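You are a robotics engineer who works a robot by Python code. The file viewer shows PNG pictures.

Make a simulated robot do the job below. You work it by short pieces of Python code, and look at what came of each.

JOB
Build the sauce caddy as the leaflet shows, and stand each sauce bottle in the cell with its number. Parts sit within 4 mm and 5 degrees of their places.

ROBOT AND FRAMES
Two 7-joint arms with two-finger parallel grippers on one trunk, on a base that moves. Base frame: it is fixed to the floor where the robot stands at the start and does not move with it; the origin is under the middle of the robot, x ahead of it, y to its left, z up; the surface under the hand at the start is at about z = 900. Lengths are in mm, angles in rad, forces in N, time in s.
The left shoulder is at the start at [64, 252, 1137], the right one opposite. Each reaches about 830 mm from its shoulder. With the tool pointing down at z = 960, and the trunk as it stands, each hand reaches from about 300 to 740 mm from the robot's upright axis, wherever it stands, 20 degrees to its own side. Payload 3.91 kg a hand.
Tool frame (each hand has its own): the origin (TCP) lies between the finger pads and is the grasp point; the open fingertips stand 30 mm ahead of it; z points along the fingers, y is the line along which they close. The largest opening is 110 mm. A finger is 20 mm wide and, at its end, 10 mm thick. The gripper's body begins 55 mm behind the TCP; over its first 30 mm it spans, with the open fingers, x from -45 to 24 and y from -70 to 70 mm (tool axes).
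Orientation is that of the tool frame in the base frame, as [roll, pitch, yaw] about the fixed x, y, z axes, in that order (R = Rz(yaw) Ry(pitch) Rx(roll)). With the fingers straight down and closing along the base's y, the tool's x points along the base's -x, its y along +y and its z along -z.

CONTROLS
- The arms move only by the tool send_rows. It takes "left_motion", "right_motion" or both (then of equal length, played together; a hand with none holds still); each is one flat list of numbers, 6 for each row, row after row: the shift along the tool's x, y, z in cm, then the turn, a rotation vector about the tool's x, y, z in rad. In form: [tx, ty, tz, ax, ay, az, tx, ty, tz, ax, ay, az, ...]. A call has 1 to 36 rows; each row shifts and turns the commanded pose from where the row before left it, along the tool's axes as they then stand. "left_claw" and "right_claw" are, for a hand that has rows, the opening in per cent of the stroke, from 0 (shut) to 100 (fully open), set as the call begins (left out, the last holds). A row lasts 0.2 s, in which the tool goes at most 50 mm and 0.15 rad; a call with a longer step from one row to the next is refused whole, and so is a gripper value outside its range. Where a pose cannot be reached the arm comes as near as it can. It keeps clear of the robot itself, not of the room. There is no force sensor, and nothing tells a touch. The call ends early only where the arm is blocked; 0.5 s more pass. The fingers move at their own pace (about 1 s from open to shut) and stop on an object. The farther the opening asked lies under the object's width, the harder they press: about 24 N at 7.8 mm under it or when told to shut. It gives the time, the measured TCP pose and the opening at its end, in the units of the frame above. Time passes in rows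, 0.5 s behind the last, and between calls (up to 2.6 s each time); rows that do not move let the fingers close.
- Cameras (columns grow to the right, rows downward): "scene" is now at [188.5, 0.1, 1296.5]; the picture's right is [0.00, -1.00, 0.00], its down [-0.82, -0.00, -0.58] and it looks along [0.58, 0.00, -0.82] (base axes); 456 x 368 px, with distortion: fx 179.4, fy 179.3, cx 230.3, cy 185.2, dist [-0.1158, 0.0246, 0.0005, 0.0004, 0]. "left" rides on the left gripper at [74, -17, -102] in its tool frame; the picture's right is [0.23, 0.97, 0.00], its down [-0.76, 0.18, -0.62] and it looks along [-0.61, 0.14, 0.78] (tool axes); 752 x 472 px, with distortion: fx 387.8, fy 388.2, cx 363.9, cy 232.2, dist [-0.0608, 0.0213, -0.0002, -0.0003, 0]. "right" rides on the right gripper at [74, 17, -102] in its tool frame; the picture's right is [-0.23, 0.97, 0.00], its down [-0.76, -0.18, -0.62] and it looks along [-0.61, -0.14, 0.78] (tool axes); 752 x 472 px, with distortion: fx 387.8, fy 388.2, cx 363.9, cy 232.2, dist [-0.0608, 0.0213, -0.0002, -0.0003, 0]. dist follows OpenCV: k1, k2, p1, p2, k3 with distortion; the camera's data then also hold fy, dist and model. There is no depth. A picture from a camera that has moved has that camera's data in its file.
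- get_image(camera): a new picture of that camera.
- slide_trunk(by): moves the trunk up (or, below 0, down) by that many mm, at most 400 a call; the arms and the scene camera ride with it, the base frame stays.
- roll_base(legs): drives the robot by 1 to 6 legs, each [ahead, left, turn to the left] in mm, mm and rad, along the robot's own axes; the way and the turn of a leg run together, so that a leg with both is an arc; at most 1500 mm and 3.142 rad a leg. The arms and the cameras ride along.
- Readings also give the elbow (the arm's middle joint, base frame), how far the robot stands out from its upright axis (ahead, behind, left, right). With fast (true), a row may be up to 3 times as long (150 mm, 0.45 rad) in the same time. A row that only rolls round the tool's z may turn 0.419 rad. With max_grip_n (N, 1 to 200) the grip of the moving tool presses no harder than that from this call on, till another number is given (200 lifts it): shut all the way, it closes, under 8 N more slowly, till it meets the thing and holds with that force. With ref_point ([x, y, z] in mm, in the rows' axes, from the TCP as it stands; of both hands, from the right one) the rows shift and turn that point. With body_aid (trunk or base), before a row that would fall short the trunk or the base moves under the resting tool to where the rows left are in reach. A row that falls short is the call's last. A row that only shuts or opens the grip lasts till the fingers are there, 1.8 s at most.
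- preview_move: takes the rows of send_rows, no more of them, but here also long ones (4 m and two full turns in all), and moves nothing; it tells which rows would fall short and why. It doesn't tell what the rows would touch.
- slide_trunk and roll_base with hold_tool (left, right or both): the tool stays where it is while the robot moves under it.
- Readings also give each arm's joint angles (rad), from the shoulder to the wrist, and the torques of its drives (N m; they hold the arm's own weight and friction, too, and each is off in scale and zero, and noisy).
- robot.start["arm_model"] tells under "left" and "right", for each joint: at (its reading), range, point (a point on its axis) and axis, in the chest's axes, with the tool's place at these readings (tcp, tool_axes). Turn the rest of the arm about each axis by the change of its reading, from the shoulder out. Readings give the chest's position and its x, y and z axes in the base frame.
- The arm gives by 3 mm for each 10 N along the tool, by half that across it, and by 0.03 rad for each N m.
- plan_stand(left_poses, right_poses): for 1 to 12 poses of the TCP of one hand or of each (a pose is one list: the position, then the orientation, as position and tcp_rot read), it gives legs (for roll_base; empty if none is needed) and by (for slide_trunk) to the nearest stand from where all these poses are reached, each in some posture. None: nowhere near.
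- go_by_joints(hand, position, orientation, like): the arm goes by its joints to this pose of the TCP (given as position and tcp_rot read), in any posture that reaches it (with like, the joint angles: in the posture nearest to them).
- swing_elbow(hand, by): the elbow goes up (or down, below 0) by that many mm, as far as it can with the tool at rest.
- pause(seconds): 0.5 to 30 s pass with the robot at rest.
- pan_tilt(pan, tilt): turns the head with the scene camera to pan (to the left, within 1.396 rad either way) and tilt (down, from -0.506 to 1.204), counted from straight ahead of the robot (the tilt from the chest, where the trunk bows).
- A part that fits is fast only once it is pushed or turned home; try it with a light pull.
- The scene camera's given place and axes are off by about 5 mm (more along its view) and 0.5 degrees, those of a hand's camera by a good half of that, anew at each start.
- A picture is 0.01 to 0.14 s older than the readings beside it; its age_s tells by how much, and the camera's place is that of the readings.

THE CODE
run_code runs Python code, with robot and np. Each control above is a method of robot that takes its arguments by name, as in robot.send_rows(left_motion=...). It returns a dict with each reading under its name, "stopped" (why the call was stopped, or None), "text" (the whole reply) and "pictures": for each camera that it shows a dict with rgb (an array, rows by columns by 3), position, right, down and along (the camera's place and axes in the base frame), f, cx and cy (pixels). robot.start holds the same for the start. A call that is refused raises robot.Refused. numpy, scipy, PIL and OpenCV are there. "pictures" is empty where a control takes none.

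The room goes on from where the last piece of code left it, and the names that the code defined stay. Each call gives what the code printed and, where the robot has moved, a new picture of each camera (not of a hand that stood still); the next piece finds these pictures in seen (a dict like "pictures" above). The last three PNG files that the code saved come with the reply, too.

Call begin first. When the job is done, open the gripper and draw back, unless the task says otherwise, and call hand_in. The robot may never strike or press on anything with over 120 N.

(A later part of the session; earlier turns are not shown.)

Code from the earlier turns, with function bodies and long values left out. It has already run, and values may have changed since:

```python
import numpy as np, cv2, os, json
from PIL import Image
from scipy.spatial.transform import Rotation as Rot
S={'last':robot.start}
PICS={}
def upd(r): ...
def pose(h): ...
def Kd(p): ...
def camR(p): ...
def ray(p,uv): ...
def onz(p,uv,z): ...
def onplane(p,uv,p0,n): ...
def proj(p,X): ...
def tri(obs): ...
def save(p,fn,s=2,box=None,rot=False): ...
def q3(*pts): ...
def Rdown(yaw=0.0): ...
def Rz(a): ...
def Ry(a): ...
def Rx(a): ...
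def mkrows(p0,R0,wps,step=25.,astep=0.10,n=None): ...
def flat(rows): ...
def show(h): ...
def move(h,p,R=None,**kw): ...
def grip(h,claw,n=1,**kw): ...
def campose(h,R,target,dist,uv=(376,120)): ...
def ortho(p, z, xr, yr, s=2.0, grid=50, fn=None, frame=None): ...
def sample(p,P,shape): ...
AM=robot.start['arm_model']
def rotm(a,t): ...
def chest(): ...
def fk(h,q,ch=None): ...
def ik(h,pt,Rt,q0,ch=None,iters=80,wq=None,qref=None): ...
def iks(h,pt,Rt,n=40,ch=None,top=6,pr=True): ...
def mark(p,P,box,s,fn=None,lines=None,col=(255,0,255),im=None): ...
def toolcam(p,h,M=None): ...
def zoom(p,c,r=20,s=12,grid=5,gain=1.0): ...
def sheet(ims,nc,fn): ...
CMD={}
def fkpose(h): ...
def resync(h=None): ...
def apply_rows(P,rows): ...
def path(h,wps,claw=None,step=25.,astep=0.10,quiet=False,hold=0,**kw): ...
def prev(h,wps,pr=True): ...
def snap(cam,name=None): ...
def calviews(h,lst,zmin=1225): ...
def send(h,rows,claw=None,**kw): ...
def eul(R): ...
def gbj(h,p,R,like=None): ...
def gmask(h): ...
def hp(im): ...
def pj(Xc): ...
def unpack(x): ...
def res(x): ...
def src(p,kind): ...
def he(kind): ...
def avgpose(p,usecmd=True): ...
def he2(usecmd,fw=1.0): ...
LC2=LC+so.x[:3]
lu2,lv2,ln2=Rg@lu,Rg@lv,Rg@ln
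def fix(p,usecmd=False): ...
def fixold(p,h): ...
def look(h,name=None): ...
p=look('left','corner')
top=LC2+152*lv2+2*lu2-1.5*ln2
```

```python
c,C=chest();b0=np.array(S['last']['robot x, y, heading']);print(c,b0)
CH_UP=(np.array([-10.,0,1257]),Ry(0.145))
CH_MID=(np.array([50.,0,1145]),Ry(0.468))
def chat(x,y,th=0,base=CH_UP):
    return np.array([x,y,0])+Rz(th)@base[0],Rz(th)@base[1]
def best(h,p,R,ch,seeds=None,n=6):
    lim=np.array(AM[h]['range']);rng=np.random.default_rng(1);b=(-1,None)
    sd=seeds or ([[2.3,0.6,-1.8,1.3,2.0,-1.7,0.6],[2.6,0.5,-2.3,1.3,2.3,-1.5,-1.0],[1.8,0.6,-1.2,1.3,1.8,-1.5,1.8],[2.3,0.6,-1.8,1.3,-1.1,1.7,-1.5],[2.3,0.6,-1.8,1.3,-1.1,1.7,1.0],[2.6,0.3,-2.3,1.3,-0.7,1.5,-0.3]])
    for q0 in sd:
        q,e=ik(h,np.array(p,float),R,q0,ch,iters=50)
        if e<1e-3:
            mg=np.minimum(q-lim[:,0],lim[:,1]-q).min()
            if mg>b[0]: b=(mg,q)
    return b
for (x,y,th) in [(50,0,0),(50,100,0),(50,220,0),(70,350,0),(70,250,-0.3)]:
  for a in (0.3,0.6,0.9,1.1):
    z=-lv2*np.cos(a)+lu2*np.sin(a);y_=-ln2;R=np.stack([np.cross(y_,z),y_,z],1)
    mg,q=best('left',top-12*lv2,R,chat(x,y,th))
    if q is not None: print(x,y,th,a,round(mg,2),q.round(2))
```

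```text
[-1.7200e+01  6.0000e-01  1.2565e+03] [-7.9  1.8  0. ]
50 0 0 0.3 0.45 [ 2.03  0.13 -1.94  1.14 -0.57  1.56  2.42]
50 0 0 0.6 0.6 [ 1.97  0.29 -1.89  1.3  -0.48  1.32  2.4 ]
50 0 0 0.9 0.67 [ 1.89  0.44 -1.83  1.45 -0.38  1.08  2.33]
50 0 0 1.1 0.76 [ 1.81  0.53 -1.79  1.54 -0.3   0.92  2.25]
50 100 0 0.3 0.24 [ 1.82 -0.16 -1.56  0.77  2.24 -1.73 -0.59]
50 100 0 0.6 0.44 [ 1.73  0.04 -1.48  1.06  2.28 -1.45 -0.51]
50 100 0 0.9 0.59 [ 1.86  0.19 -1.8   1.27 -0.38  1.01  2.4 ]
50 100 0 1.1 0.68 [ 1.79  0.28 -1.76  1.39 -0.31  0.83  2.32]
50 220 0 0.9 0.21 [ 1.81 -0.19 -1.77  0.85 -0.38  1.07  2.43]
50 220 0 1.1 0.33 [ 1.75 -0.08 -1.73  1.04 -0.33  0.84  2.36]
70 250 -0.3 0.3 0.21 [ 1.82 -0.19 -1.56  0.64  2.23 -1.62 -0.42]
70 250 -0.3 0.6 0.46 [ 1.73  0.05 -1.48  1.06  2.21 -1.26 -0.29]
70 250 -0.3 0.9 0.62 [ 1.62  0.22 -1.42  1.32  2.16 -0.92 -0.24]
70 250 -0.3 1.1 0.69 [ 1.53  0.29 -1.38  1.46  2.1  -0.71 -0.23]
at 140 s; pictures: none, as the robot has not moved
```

```python
def leafgrip(a,sg=-1):
    z=-lv2*np.cos(a)+lu2*np.sin(a);y_=sg*ln2;return np.stack([np.cross(y_,z),y_,z],1)
gp=top-6*lv2
for a in (0.4,0.55):
  R=leafgrip(a)
  for nm,p,yw,st in [('pick',gp,0,(45,0,0)),('pick',gp,0,(20,0,0)),('pre',gp-60*R[:,2],0,(45,0,0)),('lift',gp+[0,0,130],0,(45,0,0)),('lift',gp+[-60,0,130],0,(45,0,0)),('mid',gp+[-50,250,130],0.4,(45,0,0)),
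     ('park',[522,882,gp[2]],0.89,(70,420,0)),('park',[522,882,gp[2]],0.89,(50,400,0.2)),('park',[522,882,gp[2]+130],0.89,(70,420,0)),('park',[500,900,gp[2]],1.1,(70,420,0)),('park',[480,880,gp[2]],0.8,(50,400,0))]:
    mg,q=best('left',p,Rz(yw)@R,chat(*st))
    print(a,nm,np.round(p),st,round(mg,2),None if q is None else q.round(2))
```

```text
0.4 pick [ 493.   -7. 1158.] (45, 0, 0) 0.5 [ 2.01  0.16 -1.92  1.14 -0.54  1.51  2.4 ]
0.4 pick [ 493.   -7. 1158.] (20, 0, 0) 0.41 [ 1.98  0.1  -1.91  0.97 -0.54  1.59  2.35]
0.4 pre [ 523.   13. 1206.] (45, 0, 0) 0.31 [ 2.04  0.12 -1.9   0.93 -0.51  1.69  2.35]
0.4 lift [ 493.   -7. 1288.] (45, 0, 0) 0.25 [ 2.18  0.1  -1.86  0.94 -0.41  1.75  2.46]
0.4 lift [ 433.   -7. 1288.] (45, 0, 0) 0.43 [ 2.27  0.23 -1.87  1.31 -0.36  1.57  2.57]
0.4 mid [ 443.  243. 1288.] (45, 0, 0) 0.35 [ 2.41  0.88 -2.02  1.57 -0.5   1.64  2.65]
0.4 park [ 522.  882. 1158.] (70, 420, 0) 0.4 [ 2.19  1.16 -2.11  1.22 -0.72  1.6   2.47]
0.4 park [ 522.  882. 1158.] (50, 400, 0.2) 0.22 [ 1.94  0.64 -2.01  0.59 -0.61  1.79  2.23]
0.4 park [ 522.  882. 1288.] (70, 420, 0) 0.15 [ 2.39  1.04 -2.08  1.03 -0.67  1.86  2.57]
0.4 park [ 500.  900. 1158.] (70, 420, 0) 0.44 [ 2.02  1.35 -1.78  1.37  2.26 -1.56 -0.42]
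0.4 park [ 480.  880. 1158.] (50, 400, 0) 0.32 [ 2.21  1.2  -2.12  1.22 -0.75  1.69  2.37]
0.55 pick [ 493.   -7. 1158.] (45, 0, 0) 0.6 [ 1.98  0.25 -1.89  1.23 -0.49  1.39  2.4 ]
0.55 pick [ 493.   -7. 1158.] (20, 0, 0) 0.54 [ 1.95  0.19 -1.88  1.07 -0.49  1.47  2.35]
0.55 pre [ 522.   21. 1203.] (45, 0, 0) 0.45 [ 2.02  0.24 -1.88  1.06 -0.46  1.56  2.36]
0.55 lift [ 493.   -7. 1288.] (45, 0, 0) 0.4 [ 2.17  0.19 -1.84  1.06 -0.36  1.61  2.48]
0.55 lift [ 433.   -7. 1288.] (45, 0, 0) 0.43 [ 2.25  0.32 -1.85  1.4  -0.33  1.43  2.57]
0.55 mid [ 443.  243. 1288.] (45, 0, 0) 0.37 [ 2.05  1.   -1.51  1.63  2.49 -1.64 -0.32]
0.55 park [ 522.  882. 1158.] (70, 420, 0) 0.5 [ 2.18  1.25 -2.07  1.29 -0.68  1.5   2.47]
0.55 park [ 522.  882. 1158.] (50, 400, 0.2) 0.36 [ 1.94  0.76 -1.97  0.74 -0.55  1.65  2.27]
0.55 park [ 522.  882. 1288.] (70, 420, 0) 0.27 [ 2.39  1.14 -2.04  1.12 -0.64  1.73  2.61]
0.55 park [ 500.  900. 1158.] (70, 420, 0) 0.56 [ 2.02  1.43 -1.78  1.45  2.3  -1.42 -0.43]
0.55 park [ 480.  880. 1158.] (50, 400, 0) 0.41 [ 2.19  1.28 -2.08  1.26 -0.69  1.6   2.37]
at 140 s; pictures: none, as the robot has not moved
```

```python
def roll(*legs,**kw):
    b0=np.array(S['last']['robot x, y, heading'])
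    r=upd(robot.roll_base(legs=[[float(x) for x in l] for l in legs],**kw));print('robot',r['robot x, y, heading'],'chest',r['chest position'])
    extra=[l for l in r['text'].split('\n') if not any(l.startswith(k) for k in ('time_s','left_','right_','trunk travel','robot x','stands out','chest ','head pan','left joints allow','right joints allow'))]
    if extra: print('NOTE:',extra)
    resync();return r
def goto(x,y,th,**kw):
    b=np.array(S['last']['robot x, y, heading']);d=Rz(-b[2])@np.array([x-b[0],y-b[1],0])
    legs=[[d[0],d[1],0]]
    if abs(th-b[2])>0.02: legs.append([0,0,th-b[2]])
    return roll(*legs,**kw)
def resync(h=None):
    for k in ([h] if h else ['left','right']):
        a=pose(k);b=fkpose(k);CMD[k]=(0.6*a[0]+0.4*b[0],Rot.from_matrix([a[1],b[1]]).mean().as_matrix())
goto(28,0,0)
RL=leafgrip(0.5)
pre=gp-55*RL[:,2]
if prev('left',[([480,120,1270],RL),(pre,RL),(gp,RL),(gp+[0,0,130],RL)]):
    path('left',[([480,120,1270],RL),(pre,RL)],claw=35,hold=1)
Rr=Rz(0.9)@Ry(-0.5)@Rdown();t=campose('right',Rr,gp,260);print(t)
if prev('right',[(t,Rr)]): move('right',t,Rr,hold=1)
p=look('right');mark(p,[top,top+50*lu2,top-50*lu2],np.array([200,0,560,260]),3.5,'a.png')
p=look('left');mark(p,[top,top+30*lu2,top-30*lu2],np.array([200,0,560,260]),3.5,'b.png');
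```

```text
robot [28.2, -2.0, 0.001] chest [19.1, -1.8, 1255.6]
left hand would fall short: row 11, 12, 13, 14, 15, 19, 20 (row 11: joint 1, 2 at its end (1 is at the shoulder); short by 8.0 mm and 0.052 rad; another posture of the arm reaches the last pose; with body_aid the robot looks for a place from which the rows are in reach)
[ 440.13661836  -80.32588804 1268.62111234]
every row is in reach
right at [ 440.5  -81.  1269.4] err [ 0.4 -0.7  0.8] aerr(deg) [-0.1  0.1  0.1] w 110.0 elb [280.9, -437.9, 1393.3]
at 144 s; pictures: scene, right, left, a.png, b.png
```

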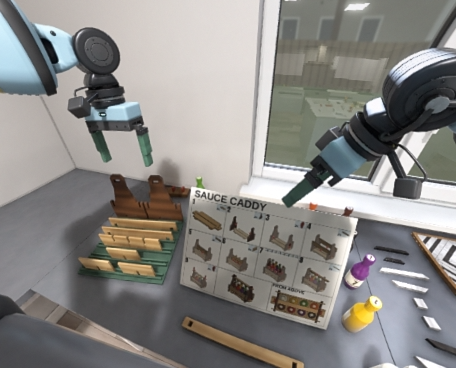

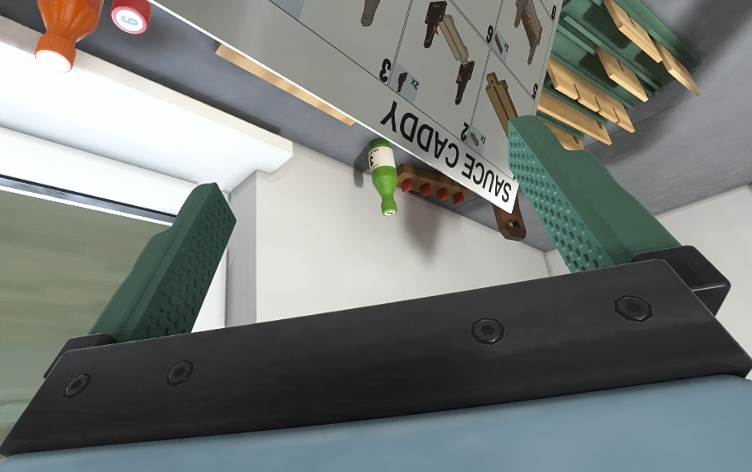

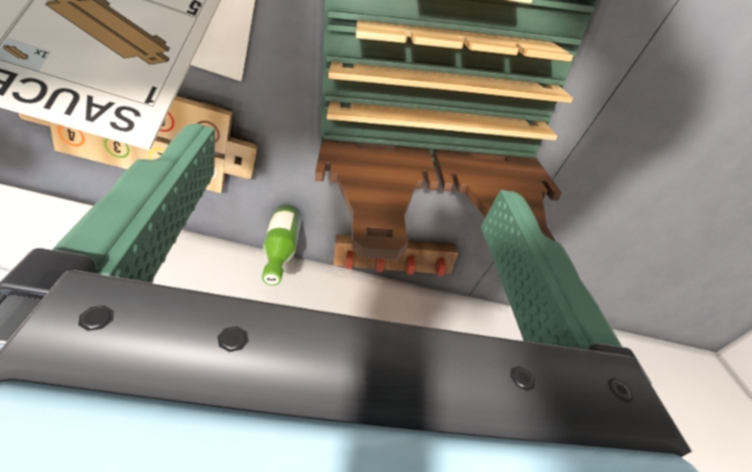

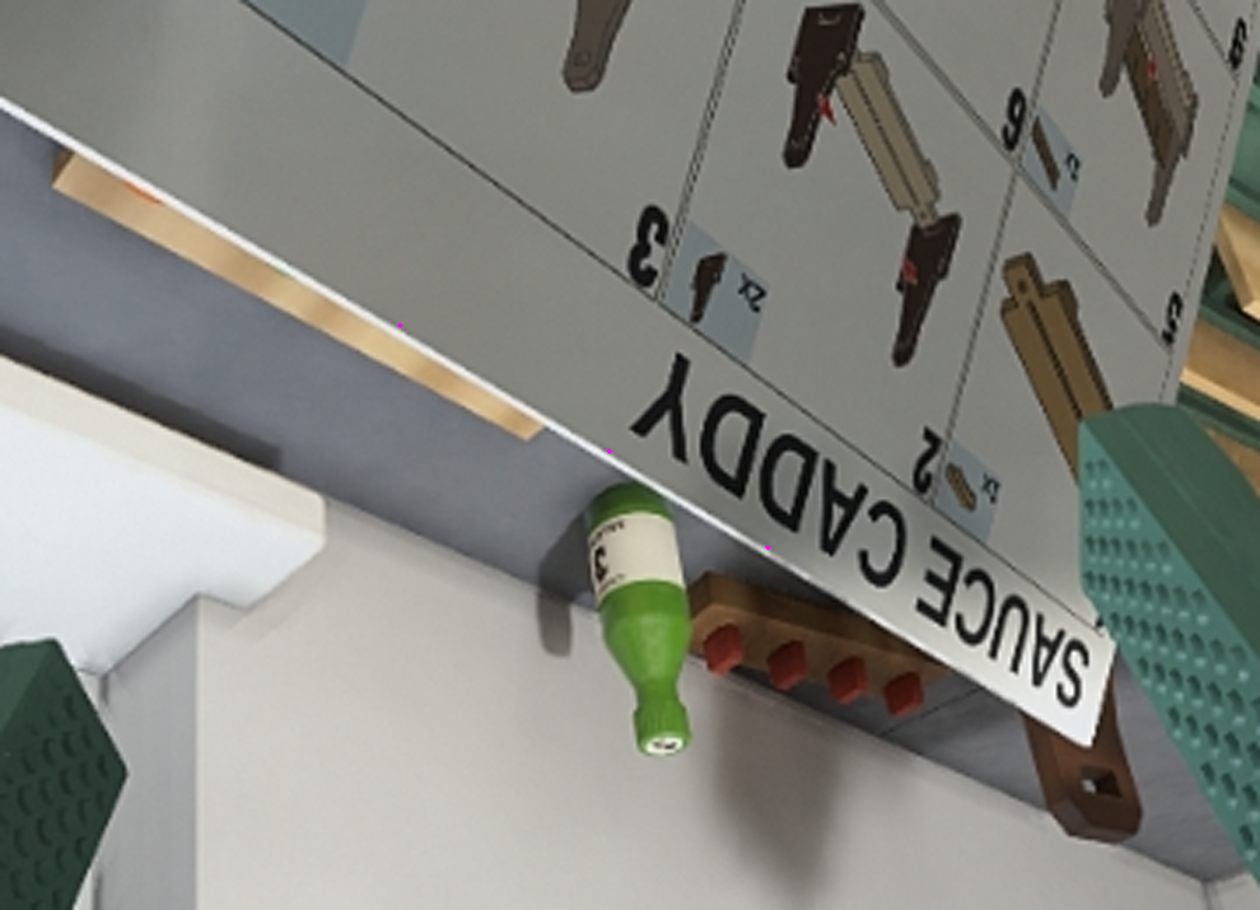

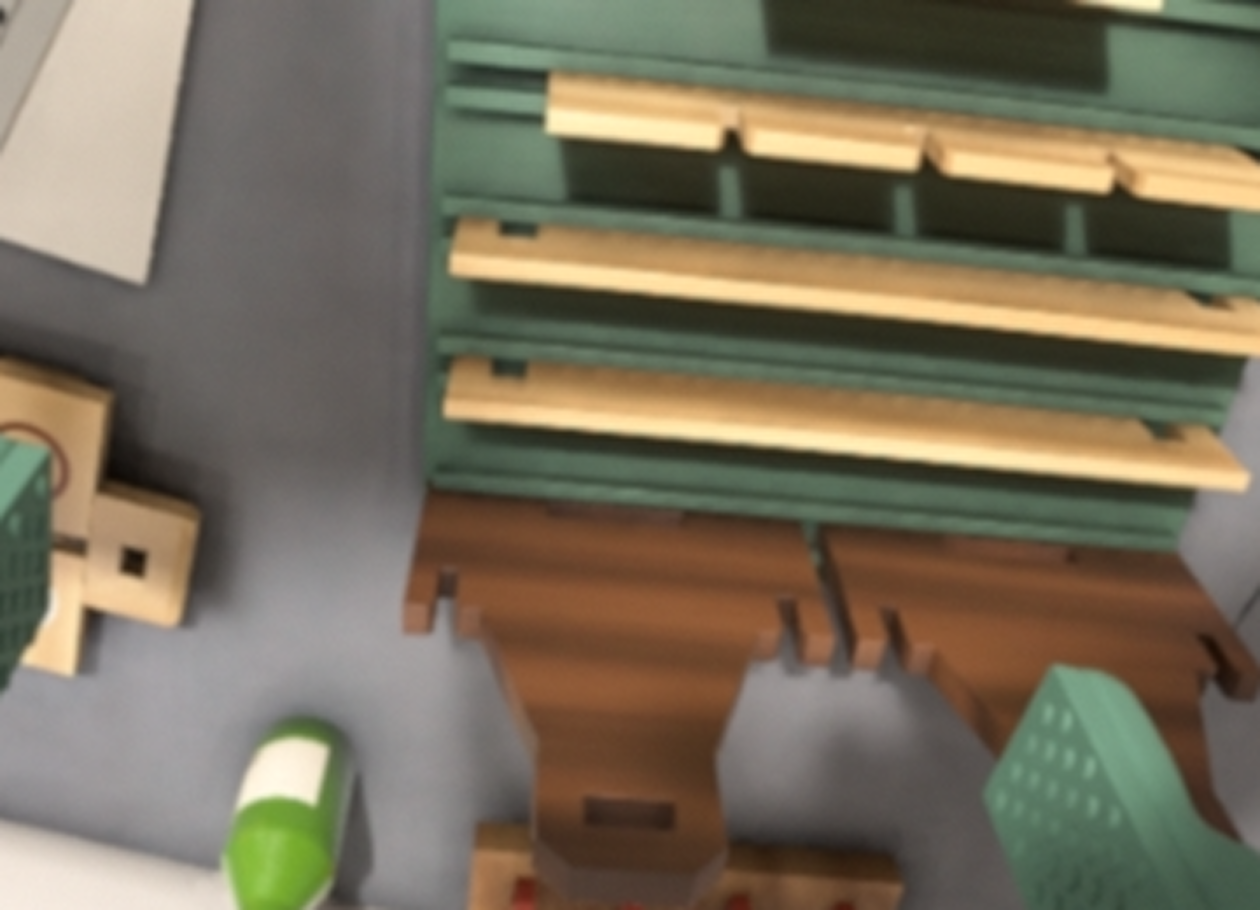

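```python
Rr=Rz(0.9)@Ry(-0.5)@Rdown();t=campose('right',Rr,gp+[0,0,-40],420);print(t)
t=np.array([380,-260,1270.]);move('right',t,Rz(0.8)@Ry(-0.6)@Rdown(),hold=1)
pw=np.array([500,100,1290.])
q,e=ik('left',pw,RL,[2.1,0.3,-1.7,1.2,2.4,-1.6,-0.5]);print(q,e)
gbj('left',pw,RL,q)
if prev('left',[(pre,RL),(gp,RL),(gp+[0,0,130],RL)]):
    path('left',[(pre,RL)],claw=35,hold=1)
p=look('left');mark(p,[top,top+30*lu2,top-30*lu2],np.array([200,0,560,260]),3.5,'b.png');
```

```text
[ 356.01555597 -172.47952451 1328.77776038]
right at [ 380.5 -260.3 1270.4] err [ 0.5 -0.3  0.4] aerr(deg) [-0.1 -0.1  0. ] w 110.0 elb [131.1, -564.5, 1316.6]
[ 2.05387592  0.36808482 -1.63702842  1.01051726  2.53962838 -1.86054865
 -0.69313632] 3.079361276898866e-05
left [499.3, 100.8, 1289.5] [-2.557, 0.425, 1.736] w 110.1 elbow [336.2, 342.6, 1366.4] q [2.082, 0.367, -1.696, 1.014, 2.583, -1.841, -0.712] t 153.0
every row is in reach
left at [ 521.2   17.1 1199.1] err [ 1.2  0.9 -1. ] aerr(deg) [-0.1  0.3 -0. ] w 38.6 elb [362.9, 275.6, 1321.8]
at 155 s; pictures: scene, right, left, b.png
```

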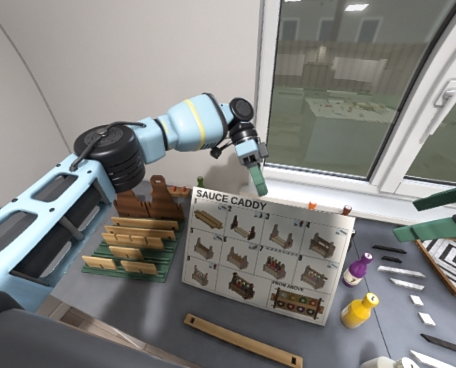

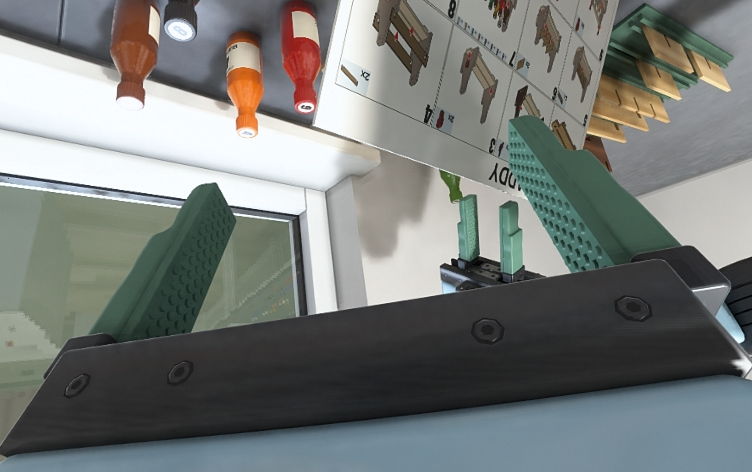

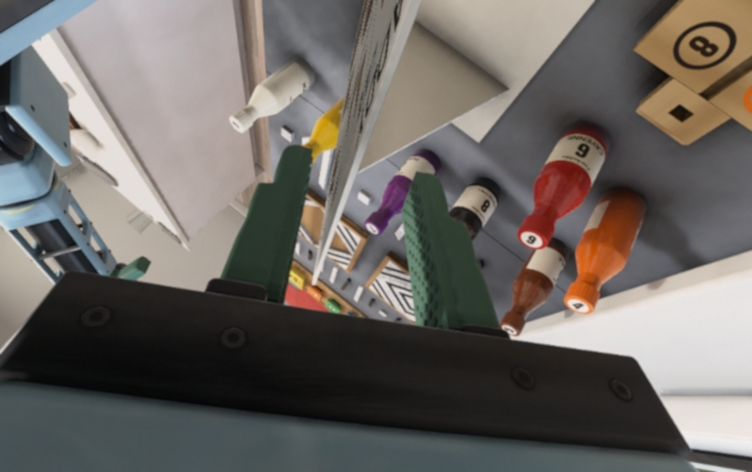

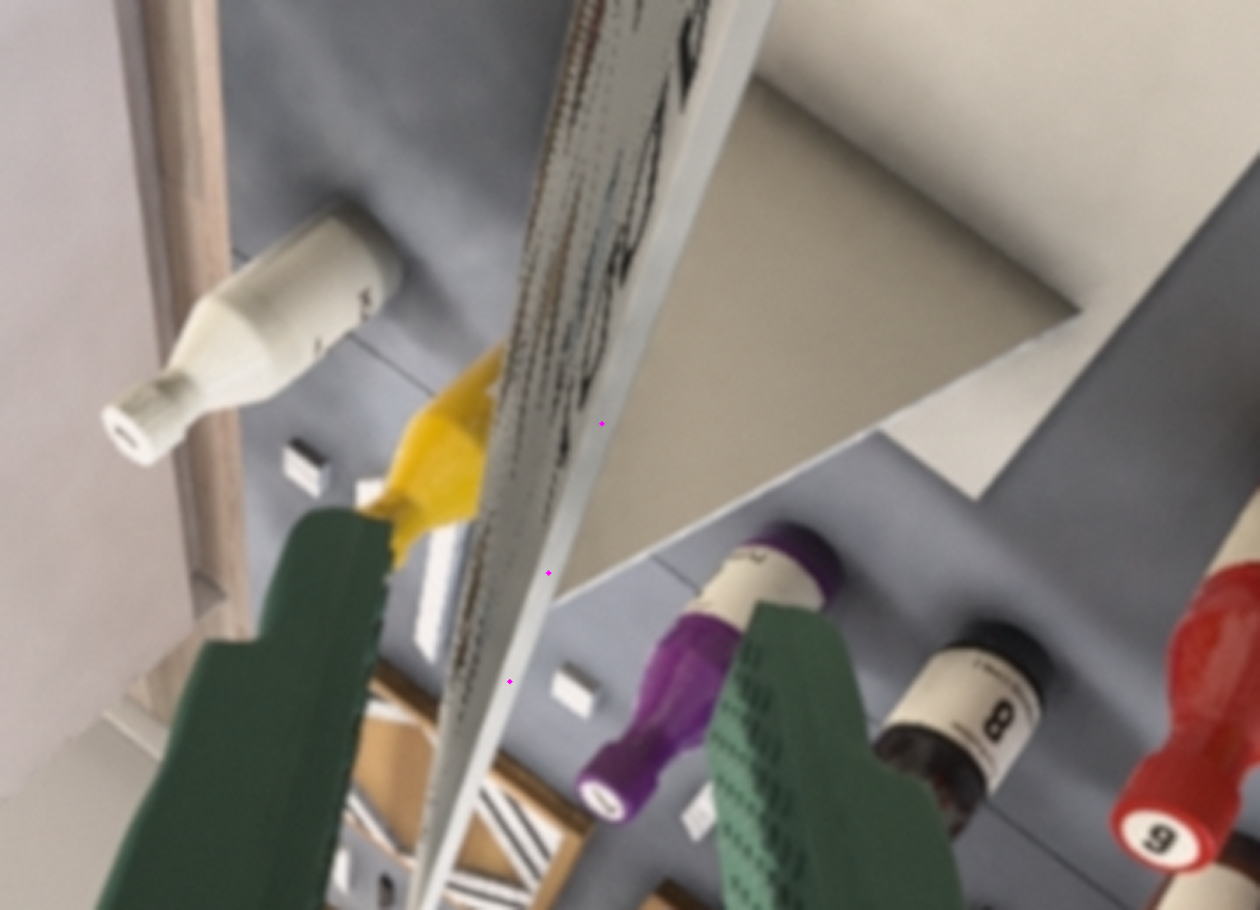

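```python
def tq(h): return np.array(S['last'][h+'_joint torques'])
gp=top-6*lv2-0.7*ln2
move('left',gp,RL,step=12,hold=1)
t0=tq('left');a0=look('right')
grip('left',0,4);t1=tq('left');a1=look('right')
move('left',gp+[0,0,6],RL,step=3,hold=2);t2=tq('left');a2=look('right')
print(t0,t1,t2,sep='\n')
for a in (a1,a2):
    g0=cv2.cvtColor(a0['rgb'],cv2.COLOR_RGB2GRAY).astype(np.float32)[0:110,350:600];g=cv2.cvtColor(a['rgb'],cv2.COLOR_RGB2GRAY).astype(np.float32)[0:110,350:600]
    print(cv2.phaseCorrelate(g0,g))
```

```text
left at [ 494.    -7.  1158.5] err [0.2 0.4 0.6] aerr(deg) [-0.1  0.3 -0. ] w 38.6 elb [363.6, 287.7, 1307.3]
left w 2.7
left at [ 493.2   -8.  1162.6] err [-0.6 -0.6 -1.3] aerr(deg) [-0.1 -0.2  0.1] w 2.7 elb [364.1, 289.1, 1305.7]
[19.2   1.61  7.17 -1.46  0.7   0.04 -0.06]
[18.92  1.12  6.71 -1.58  0.67  0.02 -0.03]
[ 2.061e+01  9.300e-01  8.220e+00 -1.610e+00  1.230e+00 -4.000e-02
  1.000e-02]
((-0.9149043202147311, 0.7022704138134941), 0.9621330026626587)
((-0.30464605274579526, 5.346810018096953), 0.6659362767537435)
at 158 s; pictures: scene, left
```

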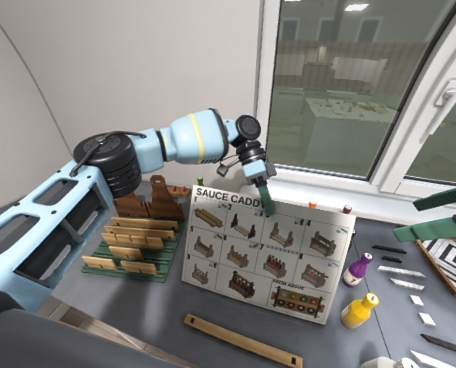

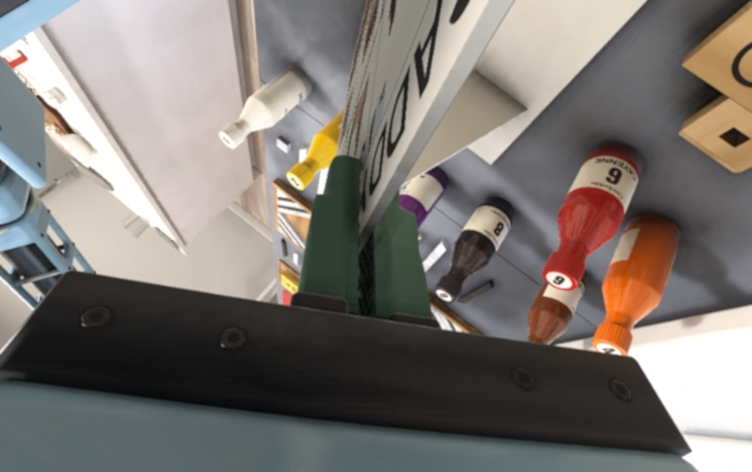

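```python
LEAF0=dict(gp=gp.copy(),R=RL.copy());b1=look('left')
move('left',gp+[0,0,30],RL,step=6,hold=3);print(tq('left'))
def leafpts(tcp,R):
    # leaflet outline as it rides with the tool
    P=[LC2+a*lu2+b*lv2 for a,b in [(-208,-148),(212,-148),(212,152),(-208,152)]]
    f=np.array([lv2[0],lv2[1],0]);f/=np.linalg.norm(f)
    P+= [P[0]+195*f,P[1]+195*f]
    return (np.array(P)-LEAF0['gp'])@LEAF0['R']@R.T+tcp
LL=[(0,1),(1,2),(2,3),(3,0),(0,4),(1,5),(4,5)]
p=look('left');mark(p,leafpts(*p['tool'])[[2,1,5]],np.array([200,0,600,300]),3,'b.png',[(0,1),(1,2)])
p=snap('scene');mark(p,leafpts(*CMD['left']),np.array([150,150,400,368]),5,'a.png',LL);
```

```text
left at [ 495.5   -5.9 1188. ] err [1.7 1.5 0.1] aerr(deg) [-0.1 -0.2  0.1] w 2.7 elb [360.1, 282.7, 1315.3]
[19.91  0.68  7.86 -1.98  1.2  -0.03  0.  ]
at 160 s; pictures: scene, left, b.png, a.png
```

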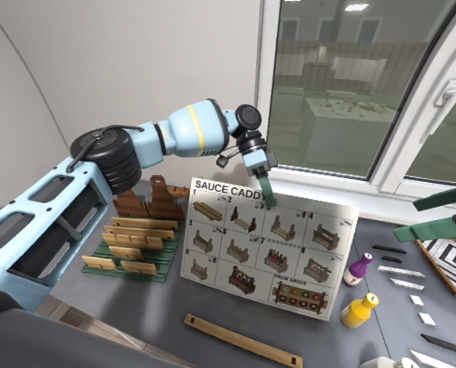

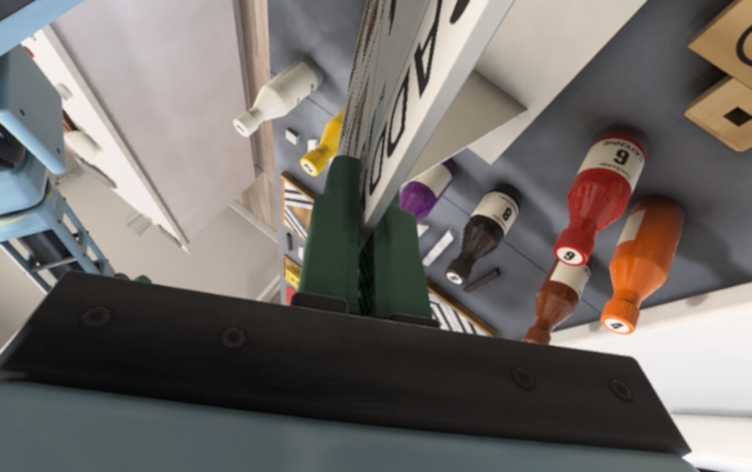

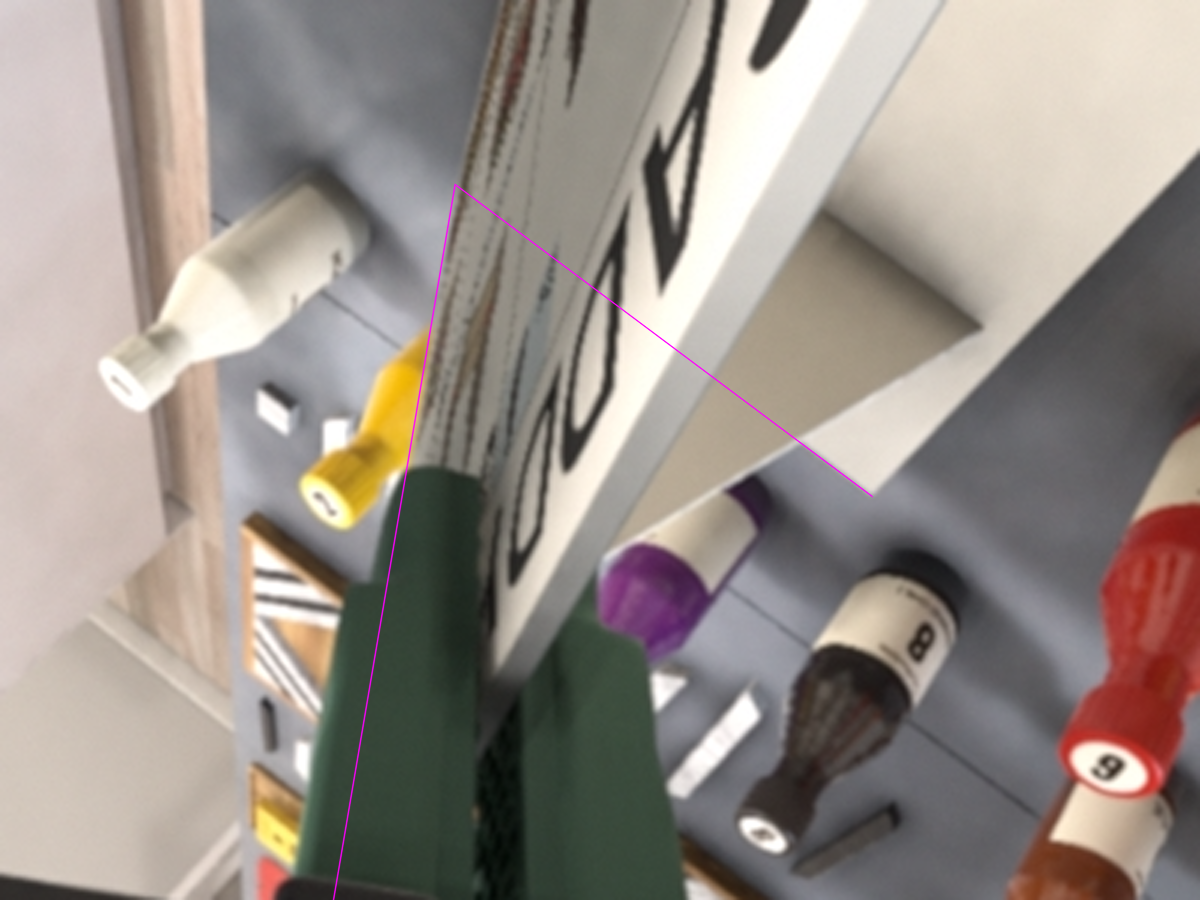

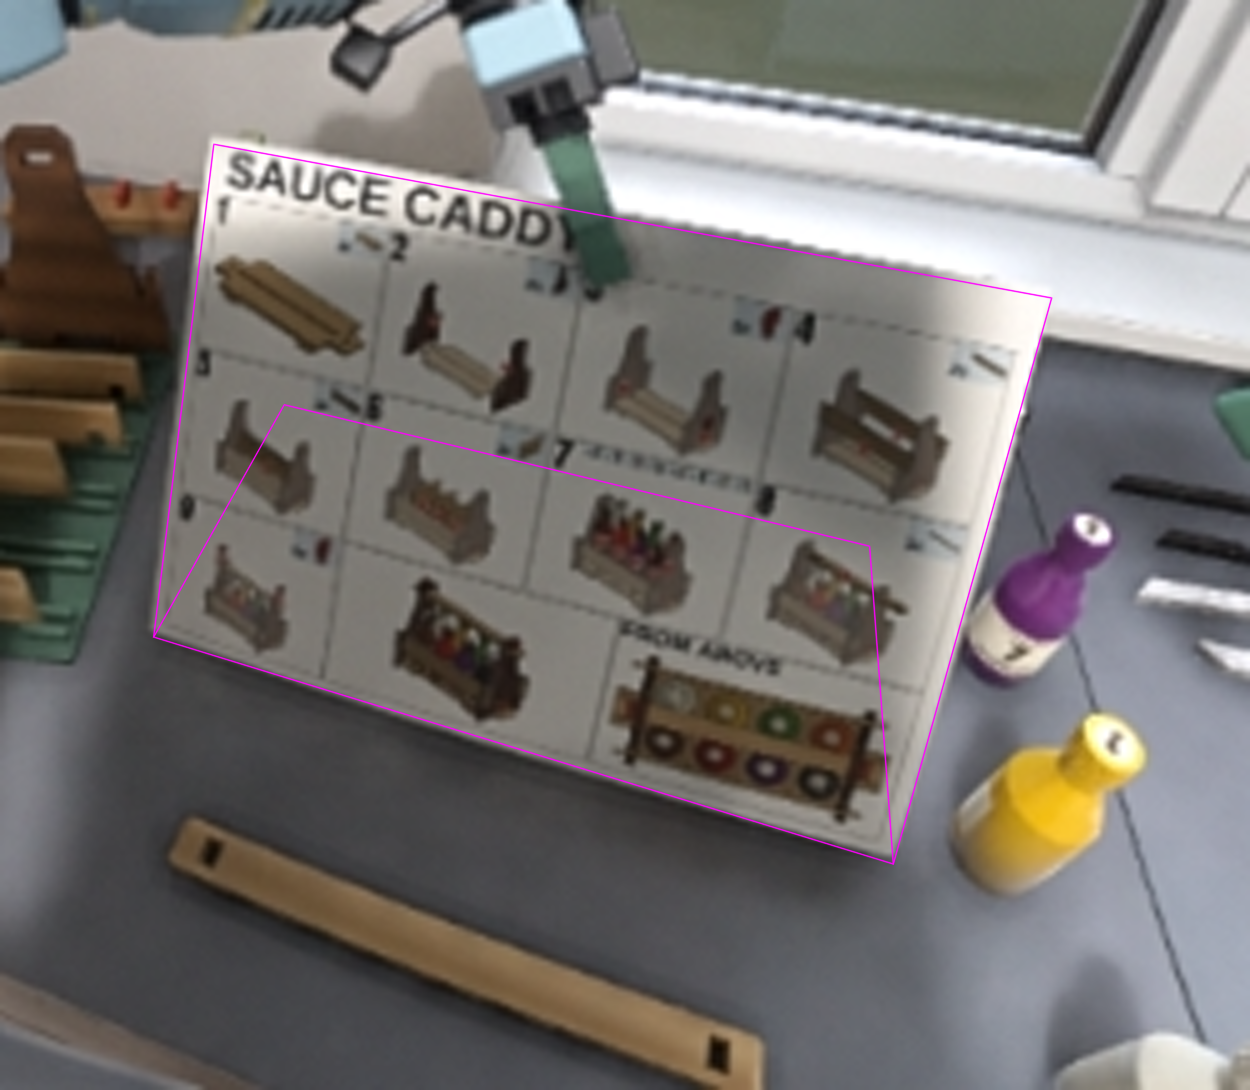

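```python
move('right',[330,-300,1270],Rz(0.3)@Rdown())
W=[(gp+[0,0,140],RL),([420,40,1298],Rz(0.1)@RL)]
if prev('left',W):
    path('left',W,step=15,astep=0.05,hold=1)
    for st in [(60,410,0),(50,400,0)]:
        for p_,yw in [([400,800,1298],0.3),([480,900,1280],0.9),([520,925,1250],1.1),([520,925,gp[2]],1.1)]:
            mg,q=best('left',p_,Rz(yw)@RL,chat(*st),[S['last']['left_joint angles']]);print(st,p_,round(mg,2),None if q is None else q.round(2))
    roll([0,200,0])
```

```text
right at [ 328.8 -301.6 1270.1] err [-1.2 -1.6  0.1] aerr(deg) [ 0.3  0.1 -0. ] w 110.0 elb [163.4, -544.6, 1365.5]
every row is in reach
left at [ 421.2   39.2 1296.6] err [ 1.2 -0.8 -1.4] aerr(deg) [-0.2 -0.1  0.2] w 2.7 elb [328.5, 368.9, 1360.4]
(60, 410, 0) [400, 800, 1298] 0.02 [ 2.36  1.24 -1.83  1.55  2.54 -1.99 -0.62]
(60, 410, 0) [480, 900, 1280] 0.11 [ 2.12  1.24 -1.58  1.16  2.29 -1.9  -0.46]
(60, 410, 0) [520, 925, 1250] 0.25 [ 2.07  1.21 -1.62  1.04  2.25 -1.76 -0.44]
(60, 410, 0) [520, 925, np.float64(1157.9244380052698)] 0.44 [ 1.91  1.28 -1.69  1.15  2.29 -1.57 -0.55]
(50, 400, 0) [400, 800, 1298] 0.02 [ 2.46  1.2  -1.99  1.48  2.55 -1.99 -0.71]
(50, 400, 0) [480, 900, 1280] 0.08 [ 2.11  1.2  -1.58  1.07  2.28 -1.92 -0.5 ]
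(50, 400, 0) [520, 925, 1250] 0.22 [ 2.06  1.16 -1.63  0.93  2.25 -1.79 -0.49]
(50, 400, 0) [520, 925, np.float64(1157.9244380052698)] 0.41 [ 1.9   1.24 -1.69  1.05  2.3  -1.6  -0.59]
robot [29.2, 200.2, -0.004] chest [16.1, 198.1, 1259.7]
at 168 s; pictures: scene, right, left
```

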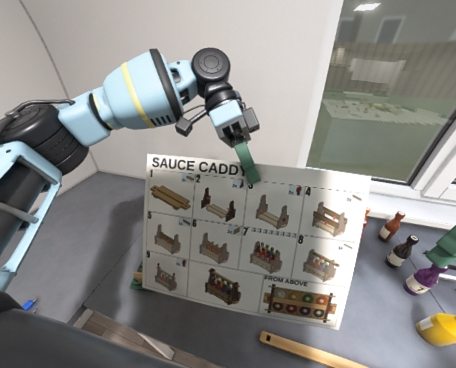

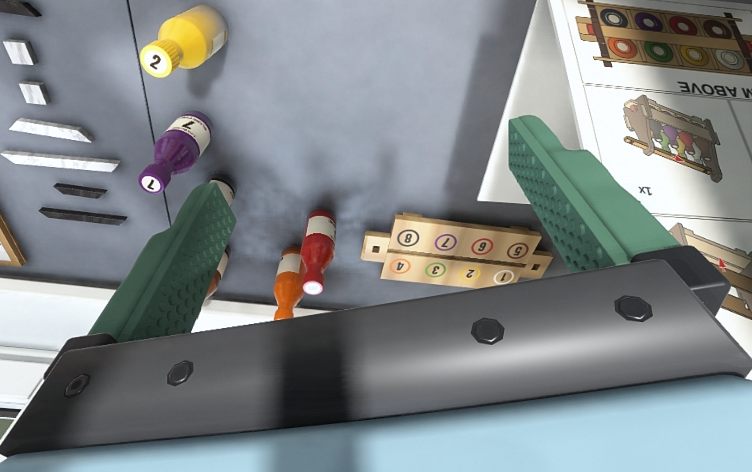

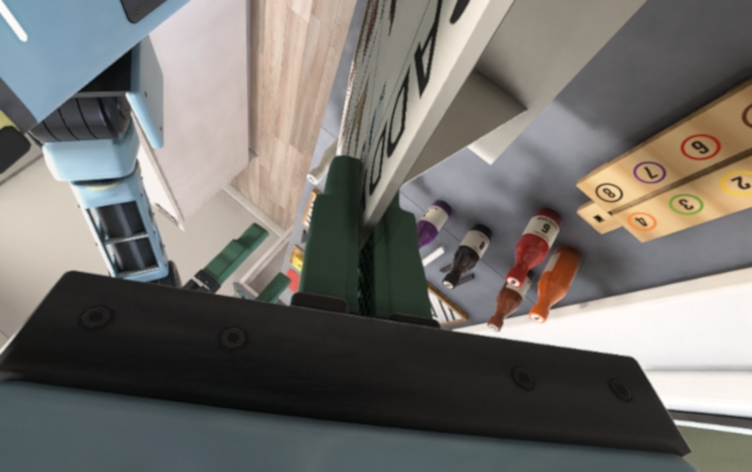

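```python
goto(52,400,0)
show('left')
b=S['last']['robot x, y, heading']
PARK=np.array([520,925,gp[2]]);RP=Rz(1.1)@RL
W=[([395,620,1290],Rz(0.5)@RL),([385,780,1285],Rz(0.68)@RL),([470,885,1265],Rz(0.92)@RL),(PARK+[0,0,60],RP)]
prev('left',W+[(PARK,RP)])
for p_,R_ in W: print(leafpts(np.array(p_,float),R_)[[0,1,4,5]].round(0).tolist())
upd(robot.pan_tilt(pan=0.7,tilt=0.7));
```

```text
robot [50.1, 402.0, -0.001] chest [37.3, 402.8, 1260.5]
left [443.2, 442.3, 1298.1] [-2.56, 0.429, 1.829] w 2.7 elbow [350.9, 774.5, 1361.0] q [2.049, 0.461, -1.517, 1.452, 2.529, -1.567, -0.323] t 170.4
every row is in reach
[[177.0, 758.0, 1037.0], [337.0, 370.0, 1036.0], [358.0, 831.0, 1037.0], [518.0, 443.0, 1036.0]]
[[146.0, 877.0, 1032.0], [373.0, 523.0, 1031.0], [310.0, 981.0, 1032.0], [537.0, 628.0, 1031.0]]
[[215.0, 922.0, 1012.0], [519.0, 633.0, 1011.0], [350.0, 1063.0, 1012.0], [654.0, 774.0, 1011.0]]
[[262.0, 916.0, 965.0], [614.0, 686.0, 964.0], [370.0, 1078.0, 965.0], [721.0, 848.0, 964.0]]
at 172 s; pictures: scene, right, left
```

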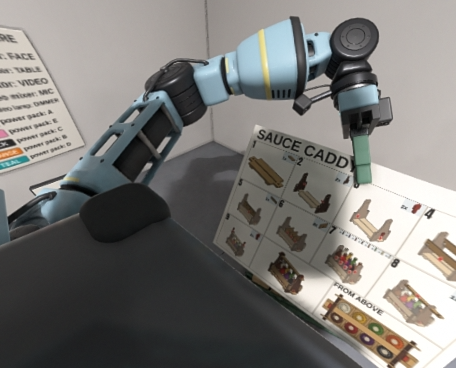

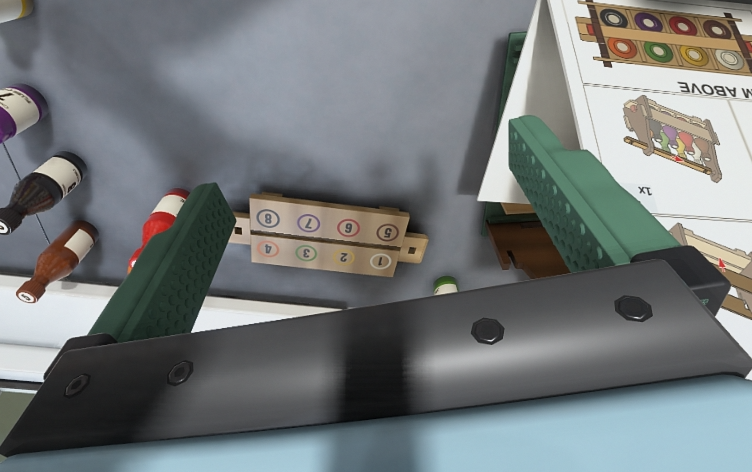

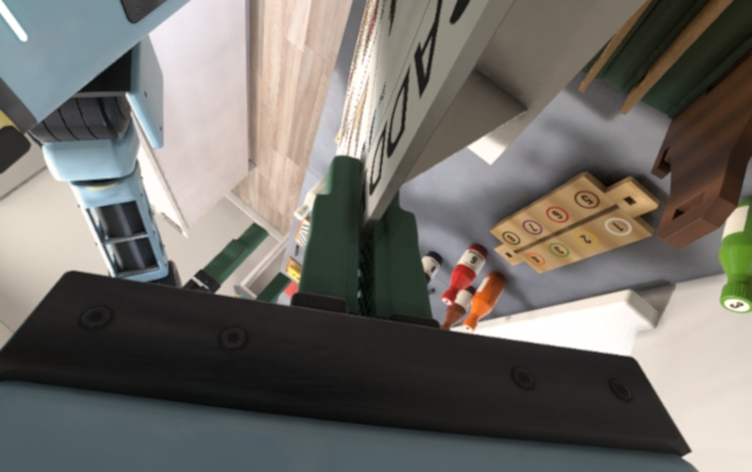

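```python
path('left',W,step=15,astep=0.05,hold=1)
p=snap('scene');P=leafpts(*CMD['left']);P0=P.copy();P0[:,2]=900
im=mark(p,P0[[0,1,5,4]],np.array([0,0,456,368]),3,None,[(0,1),(1,2),(2,3),(3,0)]);Image.fromarray(im).save('a.png')
```

```text
left at [ 521.4  924.4 1217.2] err [ 1.4 -0.6 -0.7] aerr(deg) [-0.1  0.  -0.1] w 2.7 elb [203.4, 955.4, 1292.6]
at 181 s; pictures: scene, left, a.png
```

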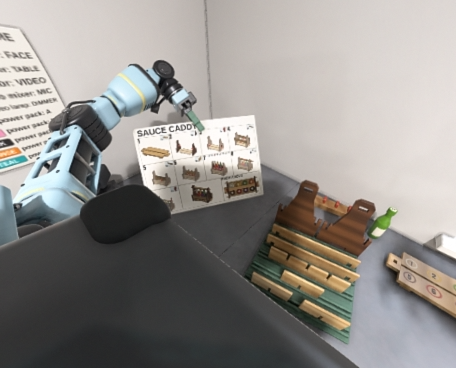

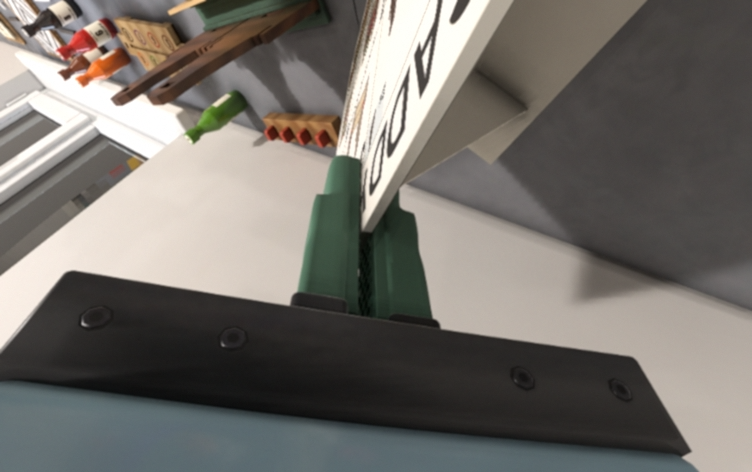

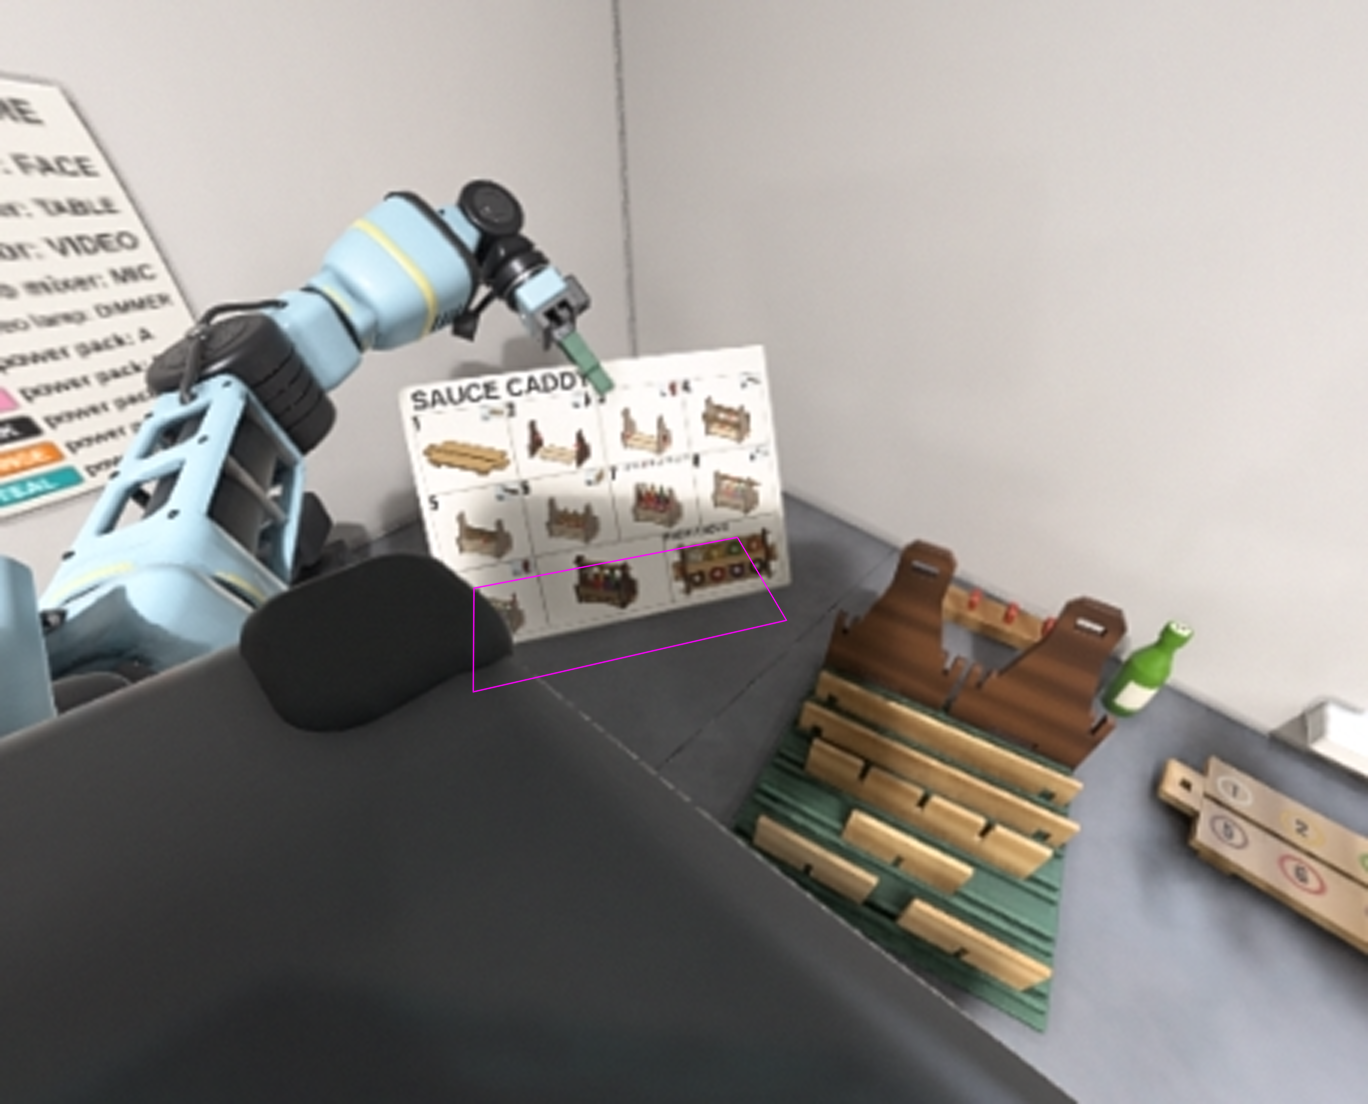

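```python
for dz in (8,3,0,-1.5):
    move('left',PARK+[0,0,dz],RP,step=8,hold=2);print(dz,tq('left'))
```

```text
left at [ 521.8  924.3 1164.7] err [ 1.8 -0.7 -1.2] aerr(deg) [-0.1  0.  -0.1] w 2.7 elb [194.1, 958.2, 1276.8]
8 [13.67 -3.05  7.95 -0.5   1.17 -0.04  0.02]
left at [ 521.   925.5 1160.1] err [ 1.   0.5 -0.8] aerr(deg) [-0.1  0.  -0.1] w 2.7 elb [196.2, 956.8, 1277.4]
3 [ 1.381e+01 -3.280e+00  8.130e+00 -6.700e-01  1.190e+00 -1.000e-02
  0.000e+00]
left at [ 520.7  924.5 1158.3] err [ 0.7 -0.5  0.4] aerr(deg) [-0.1  0.1 -0.1] w 2.7 elb [193.6, 959.1, 1277.1]
0 [12.33 -2.37  7.22 -0.52  0.77 -0.11  0.04]
left at [ 520.7  924.5 1158.3] err [ 0.7 -0.5  1.9] aerr(deg) [-0.1  0.1 -0.1] w 2.7 elb [197.8, 959.4, 1276.3]
-1.5 [ 1.141e+01 -1.680e+00  6.110e+00 -4.300e-01  4.500e-01 -1.000e-02
  0.000e+00]
at 185 s; pictures: scene, left
```

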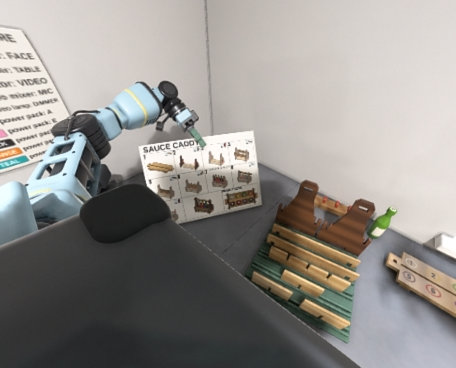

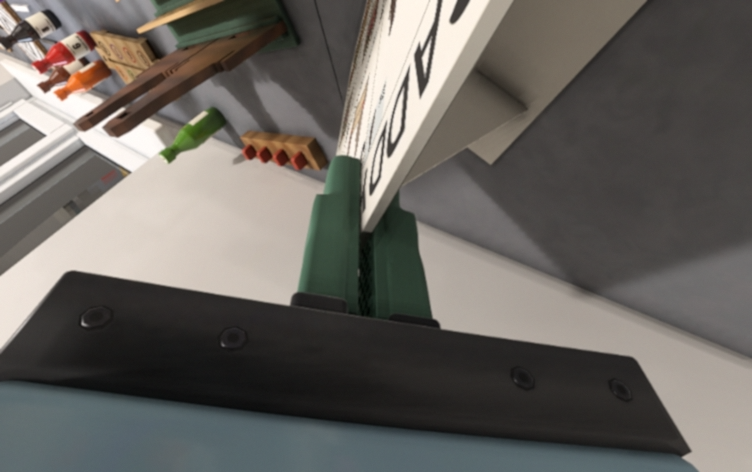

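```python
LEAF1=dict(gp=PARK.copy(),R=RP.copy(),stand=list(S['last']['robot x, y, heading']),q=list(S['last']['left_joint angles']))
move('left',PARK+[0,0,-0.5],RP);grip('left',35,3)
PICS['leafpark']=look('left')
W=[(PARK-70*RP[:,2],RP),([450,850,1290],Rz(0.3)@Ry(0.1)@Rdown(-0.6))]
move('left',*W[0],step=15)
W=[([440,800,1280],Rdown(-0.4))]
if prev('left',W): path('left',W,claw=100)
upd(robot.pan_tilt(pan=0.0,tilt=0.75))
for i,(t,R) in enumerate([([380,330,1130],Rz(0.35)@Ry(-0.15)@Rdown()),([450,400,1190],Rz(0.25)@Ry(-0.1)@Rdown())]):
    if prev('right',[(t,R)]):
        move('right',t,R,hold=1);p=look('right','rk%d'%i);save(p,'ab'[i]+'.png',2,(0,0,752,330),True)
```

```text
left at [ 520.7  924.5 1158.3] err [ 0.7 -0.5  0.9] aerr(deg) [-0.1  0.1 -0.1] w 2.7 elb [197.8, 959.4, 1276.3]
left w 38.7
left at [ 511.   968.9 1209.6] err [ 2.1 -0.1 -1.6] aerr(deg) [-0.1  0.  -0. ] w 38.7 elb [211.4, 954.6, 1296.7]
every row is in reach
left at [ 441.1  799.8 1278.7] err [ 1.1 -0.2 -1.3] aerr(deg) [-0.   0.1 -0. ] w 110.0 elb [200.0, 942.5, 1345.3]
every row is in reach
right at [ 377.5  331.  1129.6] err [-2.5  1.  -0.4] aerr(deg) [0.3 0.2 0.1] w 110.0 elb [335.9, 19.5, 1385.4]
every row is in reach
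right at [ 450.1  399.5 1190.9] err [ 0.1 -0.5  0.9] aerr(deg) [ 0.3 -0.   0.1] w 110.0 elb [354.0, 96.5, 1397.2]
at 196 s; pictures: scene, right, left, a.png, b.png
```

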